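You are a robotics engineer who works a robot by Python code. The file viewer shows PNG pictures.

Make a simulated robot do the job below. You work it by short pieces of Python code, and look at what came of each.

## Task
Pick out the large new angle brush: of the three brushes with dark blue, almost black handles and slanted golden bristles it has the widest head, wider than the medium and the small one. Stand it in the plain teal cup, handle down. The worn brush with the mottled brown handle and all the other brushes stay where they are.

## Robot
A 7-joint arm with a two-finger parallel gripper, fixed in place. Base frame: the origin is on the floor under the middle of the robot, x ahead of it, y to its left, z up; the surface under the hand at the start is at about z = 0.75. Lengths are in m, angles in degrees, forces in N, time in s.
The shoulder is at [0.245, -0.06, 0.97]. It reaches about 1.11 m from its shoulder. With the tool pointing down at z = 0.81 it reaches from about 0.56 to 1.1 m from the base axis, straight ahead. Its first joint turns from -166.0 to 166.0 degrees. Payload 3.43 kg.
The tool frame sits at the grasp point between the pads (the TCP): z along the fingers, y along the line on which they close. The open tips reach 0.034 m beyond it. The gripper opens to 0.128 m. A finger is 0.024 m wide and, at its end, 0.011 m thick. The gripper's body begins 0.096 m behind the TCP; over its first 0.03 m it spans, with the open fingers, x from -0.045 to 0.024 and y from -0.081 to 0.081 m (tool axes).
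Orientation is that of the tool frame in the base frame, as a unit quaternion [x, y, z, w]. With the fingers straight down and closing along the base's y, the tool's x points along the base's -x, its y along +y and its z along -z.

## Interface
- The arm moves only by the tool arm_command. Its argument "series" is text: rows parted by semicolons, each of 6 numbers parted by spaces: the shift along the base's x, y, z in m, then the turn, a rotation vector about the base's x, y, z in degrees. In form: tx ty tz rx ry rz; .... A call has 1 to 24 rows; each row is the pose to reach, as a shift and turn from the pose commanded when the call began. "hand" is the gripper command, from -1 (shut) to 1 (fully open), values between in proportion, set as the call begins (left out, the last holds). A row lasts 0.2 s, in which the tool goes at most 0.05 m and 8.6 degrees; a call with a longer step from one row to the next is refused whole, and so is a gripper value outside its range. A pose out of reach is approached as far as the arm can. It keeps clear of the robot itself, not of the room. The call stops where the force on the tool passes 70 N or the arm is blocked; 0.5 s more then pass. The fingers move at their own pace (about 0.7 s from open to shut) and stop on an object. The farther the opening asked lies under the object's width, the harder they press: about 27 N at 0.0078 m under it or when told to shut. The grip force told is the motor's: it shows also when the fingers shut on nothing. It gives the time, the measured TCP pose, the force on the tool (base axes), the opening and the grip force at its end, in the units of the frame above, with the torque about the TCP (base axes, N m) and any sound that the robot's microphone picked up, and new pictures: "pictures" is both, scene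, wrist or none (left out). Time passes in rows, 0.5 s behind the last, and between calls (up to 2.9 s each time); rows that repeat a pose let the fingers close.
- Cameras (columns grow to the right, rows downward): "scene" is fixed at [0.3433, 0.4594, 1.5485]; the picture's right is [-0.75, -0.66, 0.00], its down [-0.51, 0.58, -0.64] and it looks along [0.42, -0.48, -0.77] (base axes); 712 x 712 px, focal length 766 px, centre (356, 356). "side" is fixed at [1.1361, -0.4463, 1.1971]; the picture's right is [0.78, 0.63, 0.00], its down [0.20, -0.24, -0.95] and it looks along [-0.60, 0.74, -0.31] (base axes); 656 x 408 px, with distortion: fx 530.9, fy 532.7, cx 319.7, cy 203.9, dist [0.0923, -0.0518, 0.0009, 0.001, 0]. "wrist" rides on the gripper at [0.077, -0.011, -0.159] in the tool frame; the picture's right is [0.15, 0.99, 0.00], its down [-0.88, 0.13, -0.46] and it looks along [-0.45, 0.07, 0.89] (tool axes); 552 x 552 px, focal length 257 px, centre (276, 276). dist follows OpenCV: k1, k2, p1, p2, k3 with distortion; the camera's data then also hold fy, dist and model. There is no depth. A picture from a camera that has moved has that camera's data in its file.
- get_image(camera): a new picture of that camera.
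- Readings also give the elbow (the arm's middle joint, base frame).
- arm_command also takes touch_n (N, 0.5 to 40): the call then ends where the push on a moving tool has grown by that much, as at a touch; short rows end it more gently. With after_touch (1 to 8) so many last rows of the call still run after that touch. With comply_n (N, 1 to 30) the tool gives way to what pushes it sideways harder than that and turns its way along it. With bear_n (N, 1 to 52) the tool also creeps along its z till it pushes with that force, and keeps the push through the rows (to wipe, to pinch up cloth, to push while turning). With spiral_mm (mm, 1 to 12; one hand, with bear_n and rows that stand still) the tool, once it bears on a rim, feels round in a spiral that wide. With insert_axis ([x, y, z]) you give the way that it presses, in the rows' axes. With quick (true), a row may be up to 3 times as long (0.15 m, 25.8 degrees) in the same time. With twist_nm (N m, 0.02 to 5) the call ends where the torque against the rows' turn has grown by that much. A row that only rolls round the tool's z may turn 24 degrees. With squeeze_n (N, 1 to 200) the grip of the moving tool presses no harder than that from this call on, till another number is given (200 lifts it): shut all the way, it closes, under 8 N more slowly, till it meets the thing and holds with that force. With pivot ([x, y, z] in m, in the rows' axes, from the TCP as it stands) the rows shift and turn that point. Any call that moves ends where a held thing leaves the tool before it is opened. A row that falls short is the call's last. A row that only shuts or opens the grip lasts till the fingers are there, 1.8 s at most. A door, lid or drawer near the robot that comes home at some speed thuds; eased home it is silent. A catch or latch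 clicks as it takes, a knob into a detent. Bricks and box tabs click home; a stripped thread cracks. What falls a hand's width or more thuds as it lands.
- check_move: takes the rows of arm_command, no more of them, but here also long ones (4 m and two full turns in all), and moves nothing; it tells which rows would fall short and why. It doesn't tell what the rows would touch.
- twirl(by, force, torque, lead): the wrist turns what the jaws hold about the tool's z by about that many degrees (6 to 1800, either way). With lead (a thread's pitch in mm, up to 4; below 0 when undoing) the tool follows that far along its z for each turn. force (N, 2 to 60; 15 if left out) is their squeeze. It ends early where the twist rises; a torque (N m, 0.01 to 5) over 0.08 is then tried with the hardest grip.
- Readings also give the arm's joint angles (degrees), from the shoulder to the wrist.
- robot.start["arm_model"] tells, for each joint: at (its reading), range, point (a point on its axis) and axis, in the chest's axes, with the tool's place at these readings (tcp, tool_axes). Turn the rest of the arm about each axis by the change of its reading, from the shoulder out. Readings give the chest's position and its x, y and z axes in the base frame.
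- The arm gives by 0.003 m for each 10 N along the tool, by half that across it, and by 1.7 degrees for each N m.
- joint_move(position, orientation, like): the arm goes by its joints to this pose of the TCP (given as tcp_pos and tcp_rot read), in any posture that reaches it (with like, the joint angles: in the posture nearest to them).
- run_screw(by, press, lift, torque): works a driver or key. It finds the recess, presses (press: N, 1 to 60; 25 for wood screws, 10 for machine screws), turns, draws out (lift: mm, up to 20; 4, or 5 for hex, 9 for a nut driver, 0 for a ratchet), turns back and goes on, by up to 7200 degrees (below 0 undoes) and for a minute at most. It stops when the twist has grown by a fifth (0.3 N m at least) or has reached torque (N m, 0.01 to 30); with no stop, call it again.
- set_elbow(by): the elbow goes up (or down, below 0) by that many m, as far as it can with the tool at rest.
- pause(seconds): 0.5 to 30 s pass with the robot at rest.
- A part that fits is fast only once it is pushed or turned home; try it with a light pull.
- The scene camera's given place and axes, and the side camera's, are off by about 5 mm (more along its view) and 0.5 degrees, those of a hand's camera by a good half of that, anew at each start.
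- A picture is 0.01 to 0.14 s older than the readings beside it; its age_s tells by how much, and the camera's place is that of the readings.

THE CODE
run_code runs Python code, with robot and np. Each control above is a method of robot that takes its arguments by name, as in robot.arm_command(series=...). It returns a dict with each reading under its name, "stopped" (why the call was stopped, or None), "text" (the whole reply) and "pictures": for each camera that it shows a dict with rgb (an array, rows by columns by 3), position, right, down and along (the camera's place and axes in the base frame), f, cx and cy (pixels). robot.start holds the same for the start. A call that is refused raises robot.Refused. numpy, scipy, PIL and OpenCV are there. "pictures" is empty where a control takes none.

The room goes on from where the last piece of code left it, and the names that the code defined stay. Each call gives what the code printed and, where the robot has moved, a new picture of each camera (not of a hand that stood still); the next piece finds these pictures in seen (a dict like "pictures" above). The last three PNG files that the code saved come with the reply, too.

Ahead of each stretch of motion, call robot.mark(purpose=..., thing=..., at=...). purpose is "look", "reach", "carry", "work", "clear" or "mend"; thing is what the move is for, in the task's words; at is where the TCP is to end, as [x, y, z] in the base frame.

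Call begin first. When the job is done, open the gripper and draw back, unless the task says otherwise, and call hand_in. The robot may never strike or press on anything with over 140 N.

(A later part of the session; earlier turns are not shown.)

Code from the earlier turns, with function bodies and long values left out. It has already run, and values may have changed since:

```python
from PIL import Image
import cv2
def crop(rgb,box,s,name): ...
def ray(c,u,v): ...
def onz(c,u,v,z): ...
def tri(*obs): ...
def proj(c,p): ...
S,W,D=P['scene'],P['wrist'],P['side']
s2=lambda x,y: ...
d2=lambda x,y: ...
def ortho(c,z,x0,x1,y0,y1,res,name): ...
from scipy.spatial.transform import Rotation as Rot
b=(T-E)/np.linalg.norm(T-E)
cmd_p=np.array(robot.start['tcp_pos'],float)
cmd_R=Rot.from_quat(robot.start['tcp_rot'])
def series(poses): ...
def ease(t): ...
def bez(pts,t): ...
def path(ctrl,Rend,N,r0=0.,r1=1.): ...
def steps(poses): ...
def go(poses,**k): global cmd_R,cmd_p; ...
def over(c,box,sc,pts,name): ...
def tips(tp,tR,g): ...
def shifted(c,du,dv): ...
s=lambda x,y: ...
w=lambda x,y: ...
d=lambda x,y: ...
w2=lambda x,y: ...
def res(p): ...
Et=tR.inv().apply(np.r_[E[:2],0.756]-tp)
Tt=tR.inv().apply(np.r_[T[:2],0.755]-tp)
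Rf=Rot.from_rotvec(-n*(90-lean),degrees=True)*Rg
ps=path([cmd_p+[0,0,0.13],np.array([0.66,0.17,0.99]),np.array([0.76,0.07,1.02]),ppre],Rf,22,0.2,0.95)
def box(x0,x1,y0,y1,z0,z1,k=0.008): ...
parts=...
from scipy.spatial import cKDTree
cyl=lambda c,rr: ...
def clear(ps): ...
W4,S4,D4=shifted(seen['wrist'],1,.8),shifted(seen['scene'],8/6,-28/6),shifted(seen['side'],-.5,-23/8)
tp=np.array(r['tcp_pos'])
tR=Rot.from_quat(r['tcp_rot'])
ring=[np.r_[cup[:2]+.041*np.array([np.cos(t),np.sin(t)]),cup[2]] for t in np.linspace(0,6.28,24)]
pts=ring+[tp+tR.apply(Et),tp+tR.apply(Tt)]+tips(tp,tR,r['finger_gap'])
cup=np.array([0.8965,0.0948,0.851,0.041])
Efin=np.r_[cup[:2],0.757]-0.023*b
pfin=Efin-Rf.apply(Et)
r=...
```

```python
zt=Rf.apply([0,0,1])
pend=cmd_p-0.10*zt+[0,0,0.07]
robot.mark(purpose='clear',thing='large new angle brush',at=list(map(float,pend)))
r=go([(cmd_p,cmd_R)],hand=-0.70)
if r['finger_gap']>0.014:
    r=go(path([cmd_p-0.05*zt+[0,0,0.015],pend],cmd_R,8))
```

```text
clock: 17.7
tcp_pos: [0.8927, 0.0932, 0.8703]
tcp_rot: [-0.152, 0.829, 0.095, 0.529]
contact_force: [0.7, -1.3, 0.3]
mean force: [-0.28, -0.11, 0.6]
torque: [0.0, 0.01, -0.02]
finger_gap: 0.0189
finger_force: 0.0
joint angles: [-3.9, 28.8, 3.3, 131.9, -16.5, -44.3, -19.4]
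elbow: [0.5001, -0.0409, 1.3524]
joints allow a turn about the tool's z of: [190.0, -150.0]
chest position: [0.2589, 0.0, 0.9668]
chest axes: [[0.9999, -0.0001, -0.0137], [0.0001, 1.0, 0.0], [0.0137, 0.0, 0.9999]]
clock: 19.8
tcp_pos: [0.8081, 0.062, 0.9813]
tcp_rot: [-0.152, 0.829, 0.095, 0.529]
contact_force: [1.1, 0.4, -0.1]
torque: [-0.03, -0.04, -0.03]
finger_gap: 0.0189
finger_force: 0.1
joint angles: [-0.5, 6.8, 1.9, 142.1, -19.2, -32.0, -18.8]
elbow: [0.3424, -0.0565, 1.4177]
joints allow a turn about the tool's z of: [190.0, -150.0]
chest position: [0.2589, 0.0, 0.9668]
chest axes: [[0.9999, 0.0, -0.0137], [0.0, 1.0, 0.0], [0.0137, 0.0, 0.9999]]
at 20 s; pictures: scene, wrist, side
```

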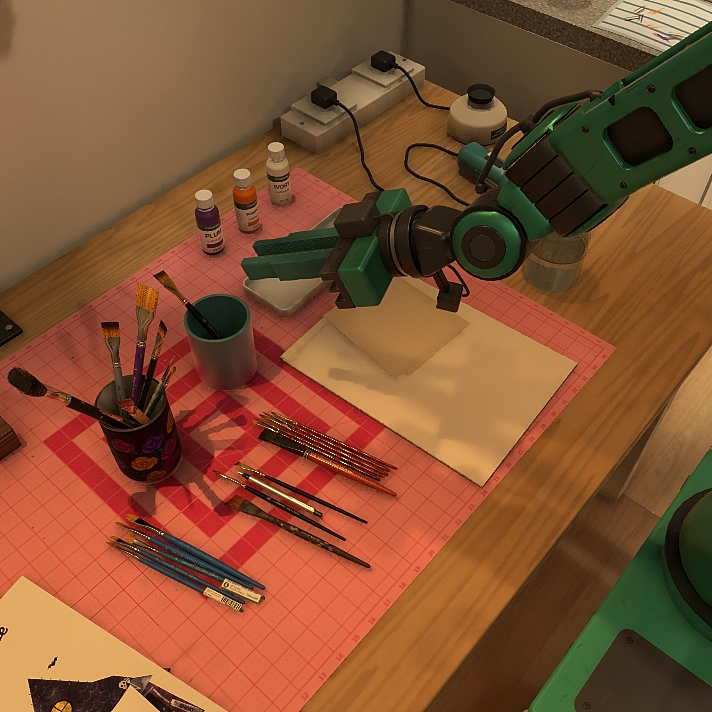

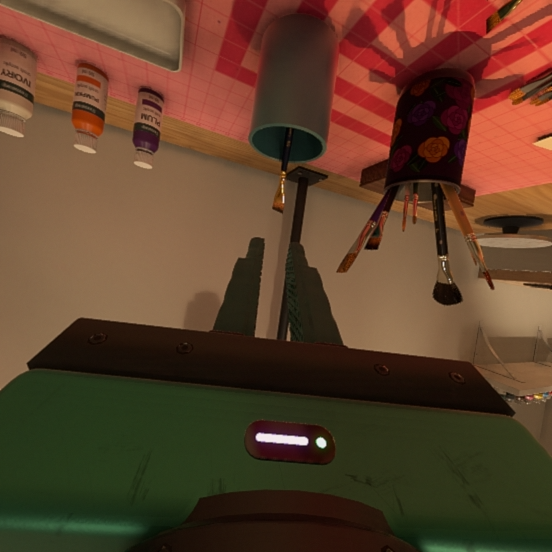

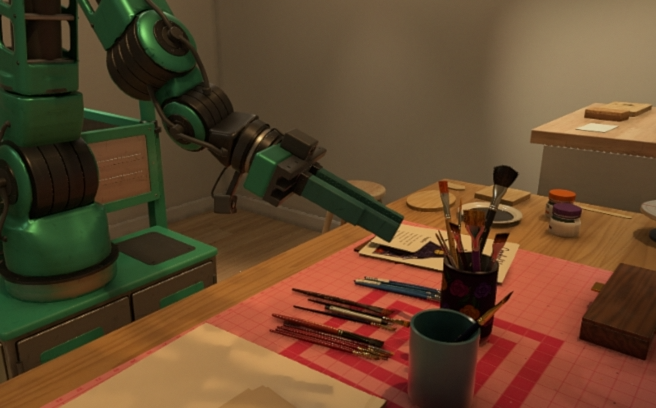

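```python
a=robot.get_image(camera='scene')['pictures']['scene']['rgb']
df=np.abs(cv2.GaussianBlur(a,(3,3),0).astype(int)-cv2.GaussianBlur(S['rgb'],(3,3),0).astype(int)).max(2)
Image.fromarray(np.clip(df*4,0,255).astype('u1')).save('a.png')
crop(a,(90,240,290,410),5,'b.png')
```

```text
at 20 s; pictures: a.png, b.png
```

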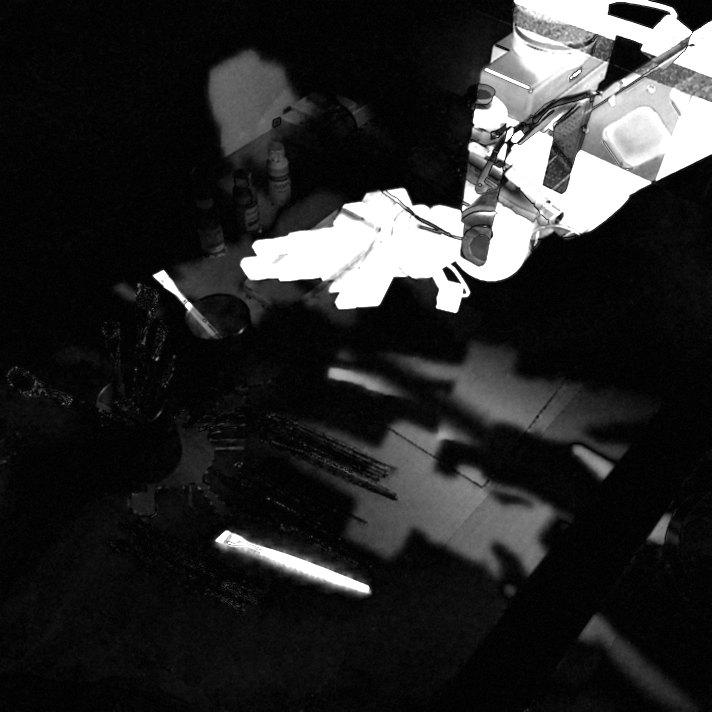

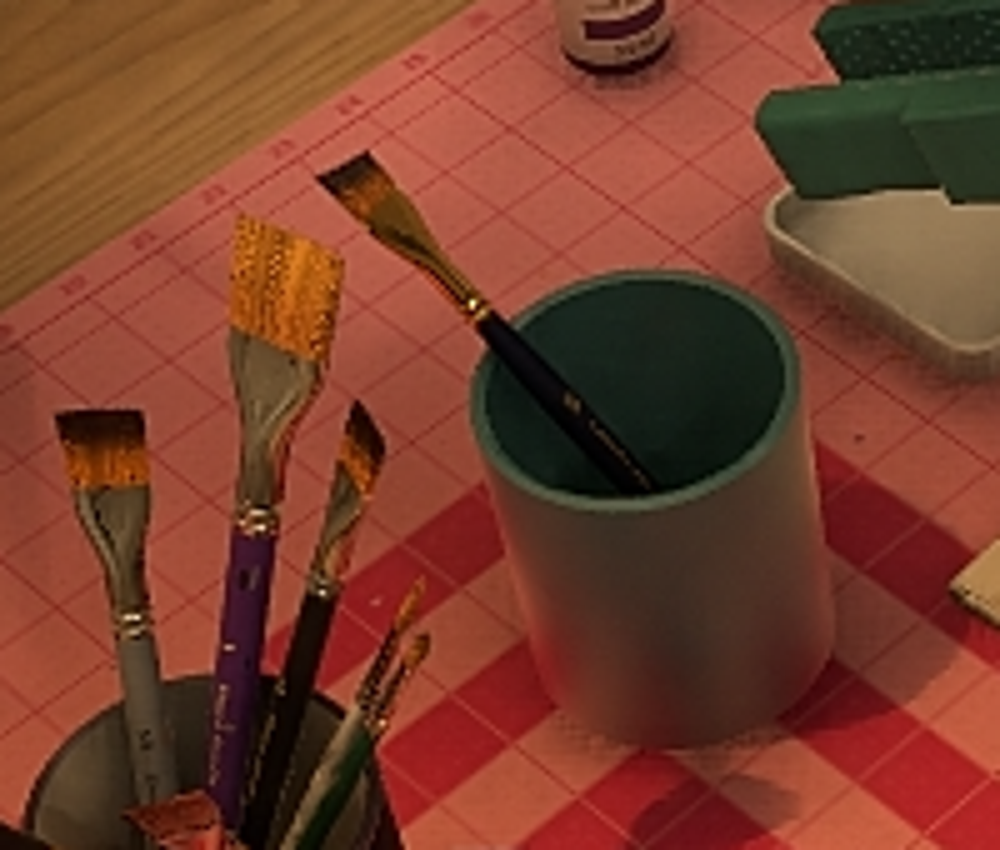

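Request:
hand_in()

```text
Handed in.
```

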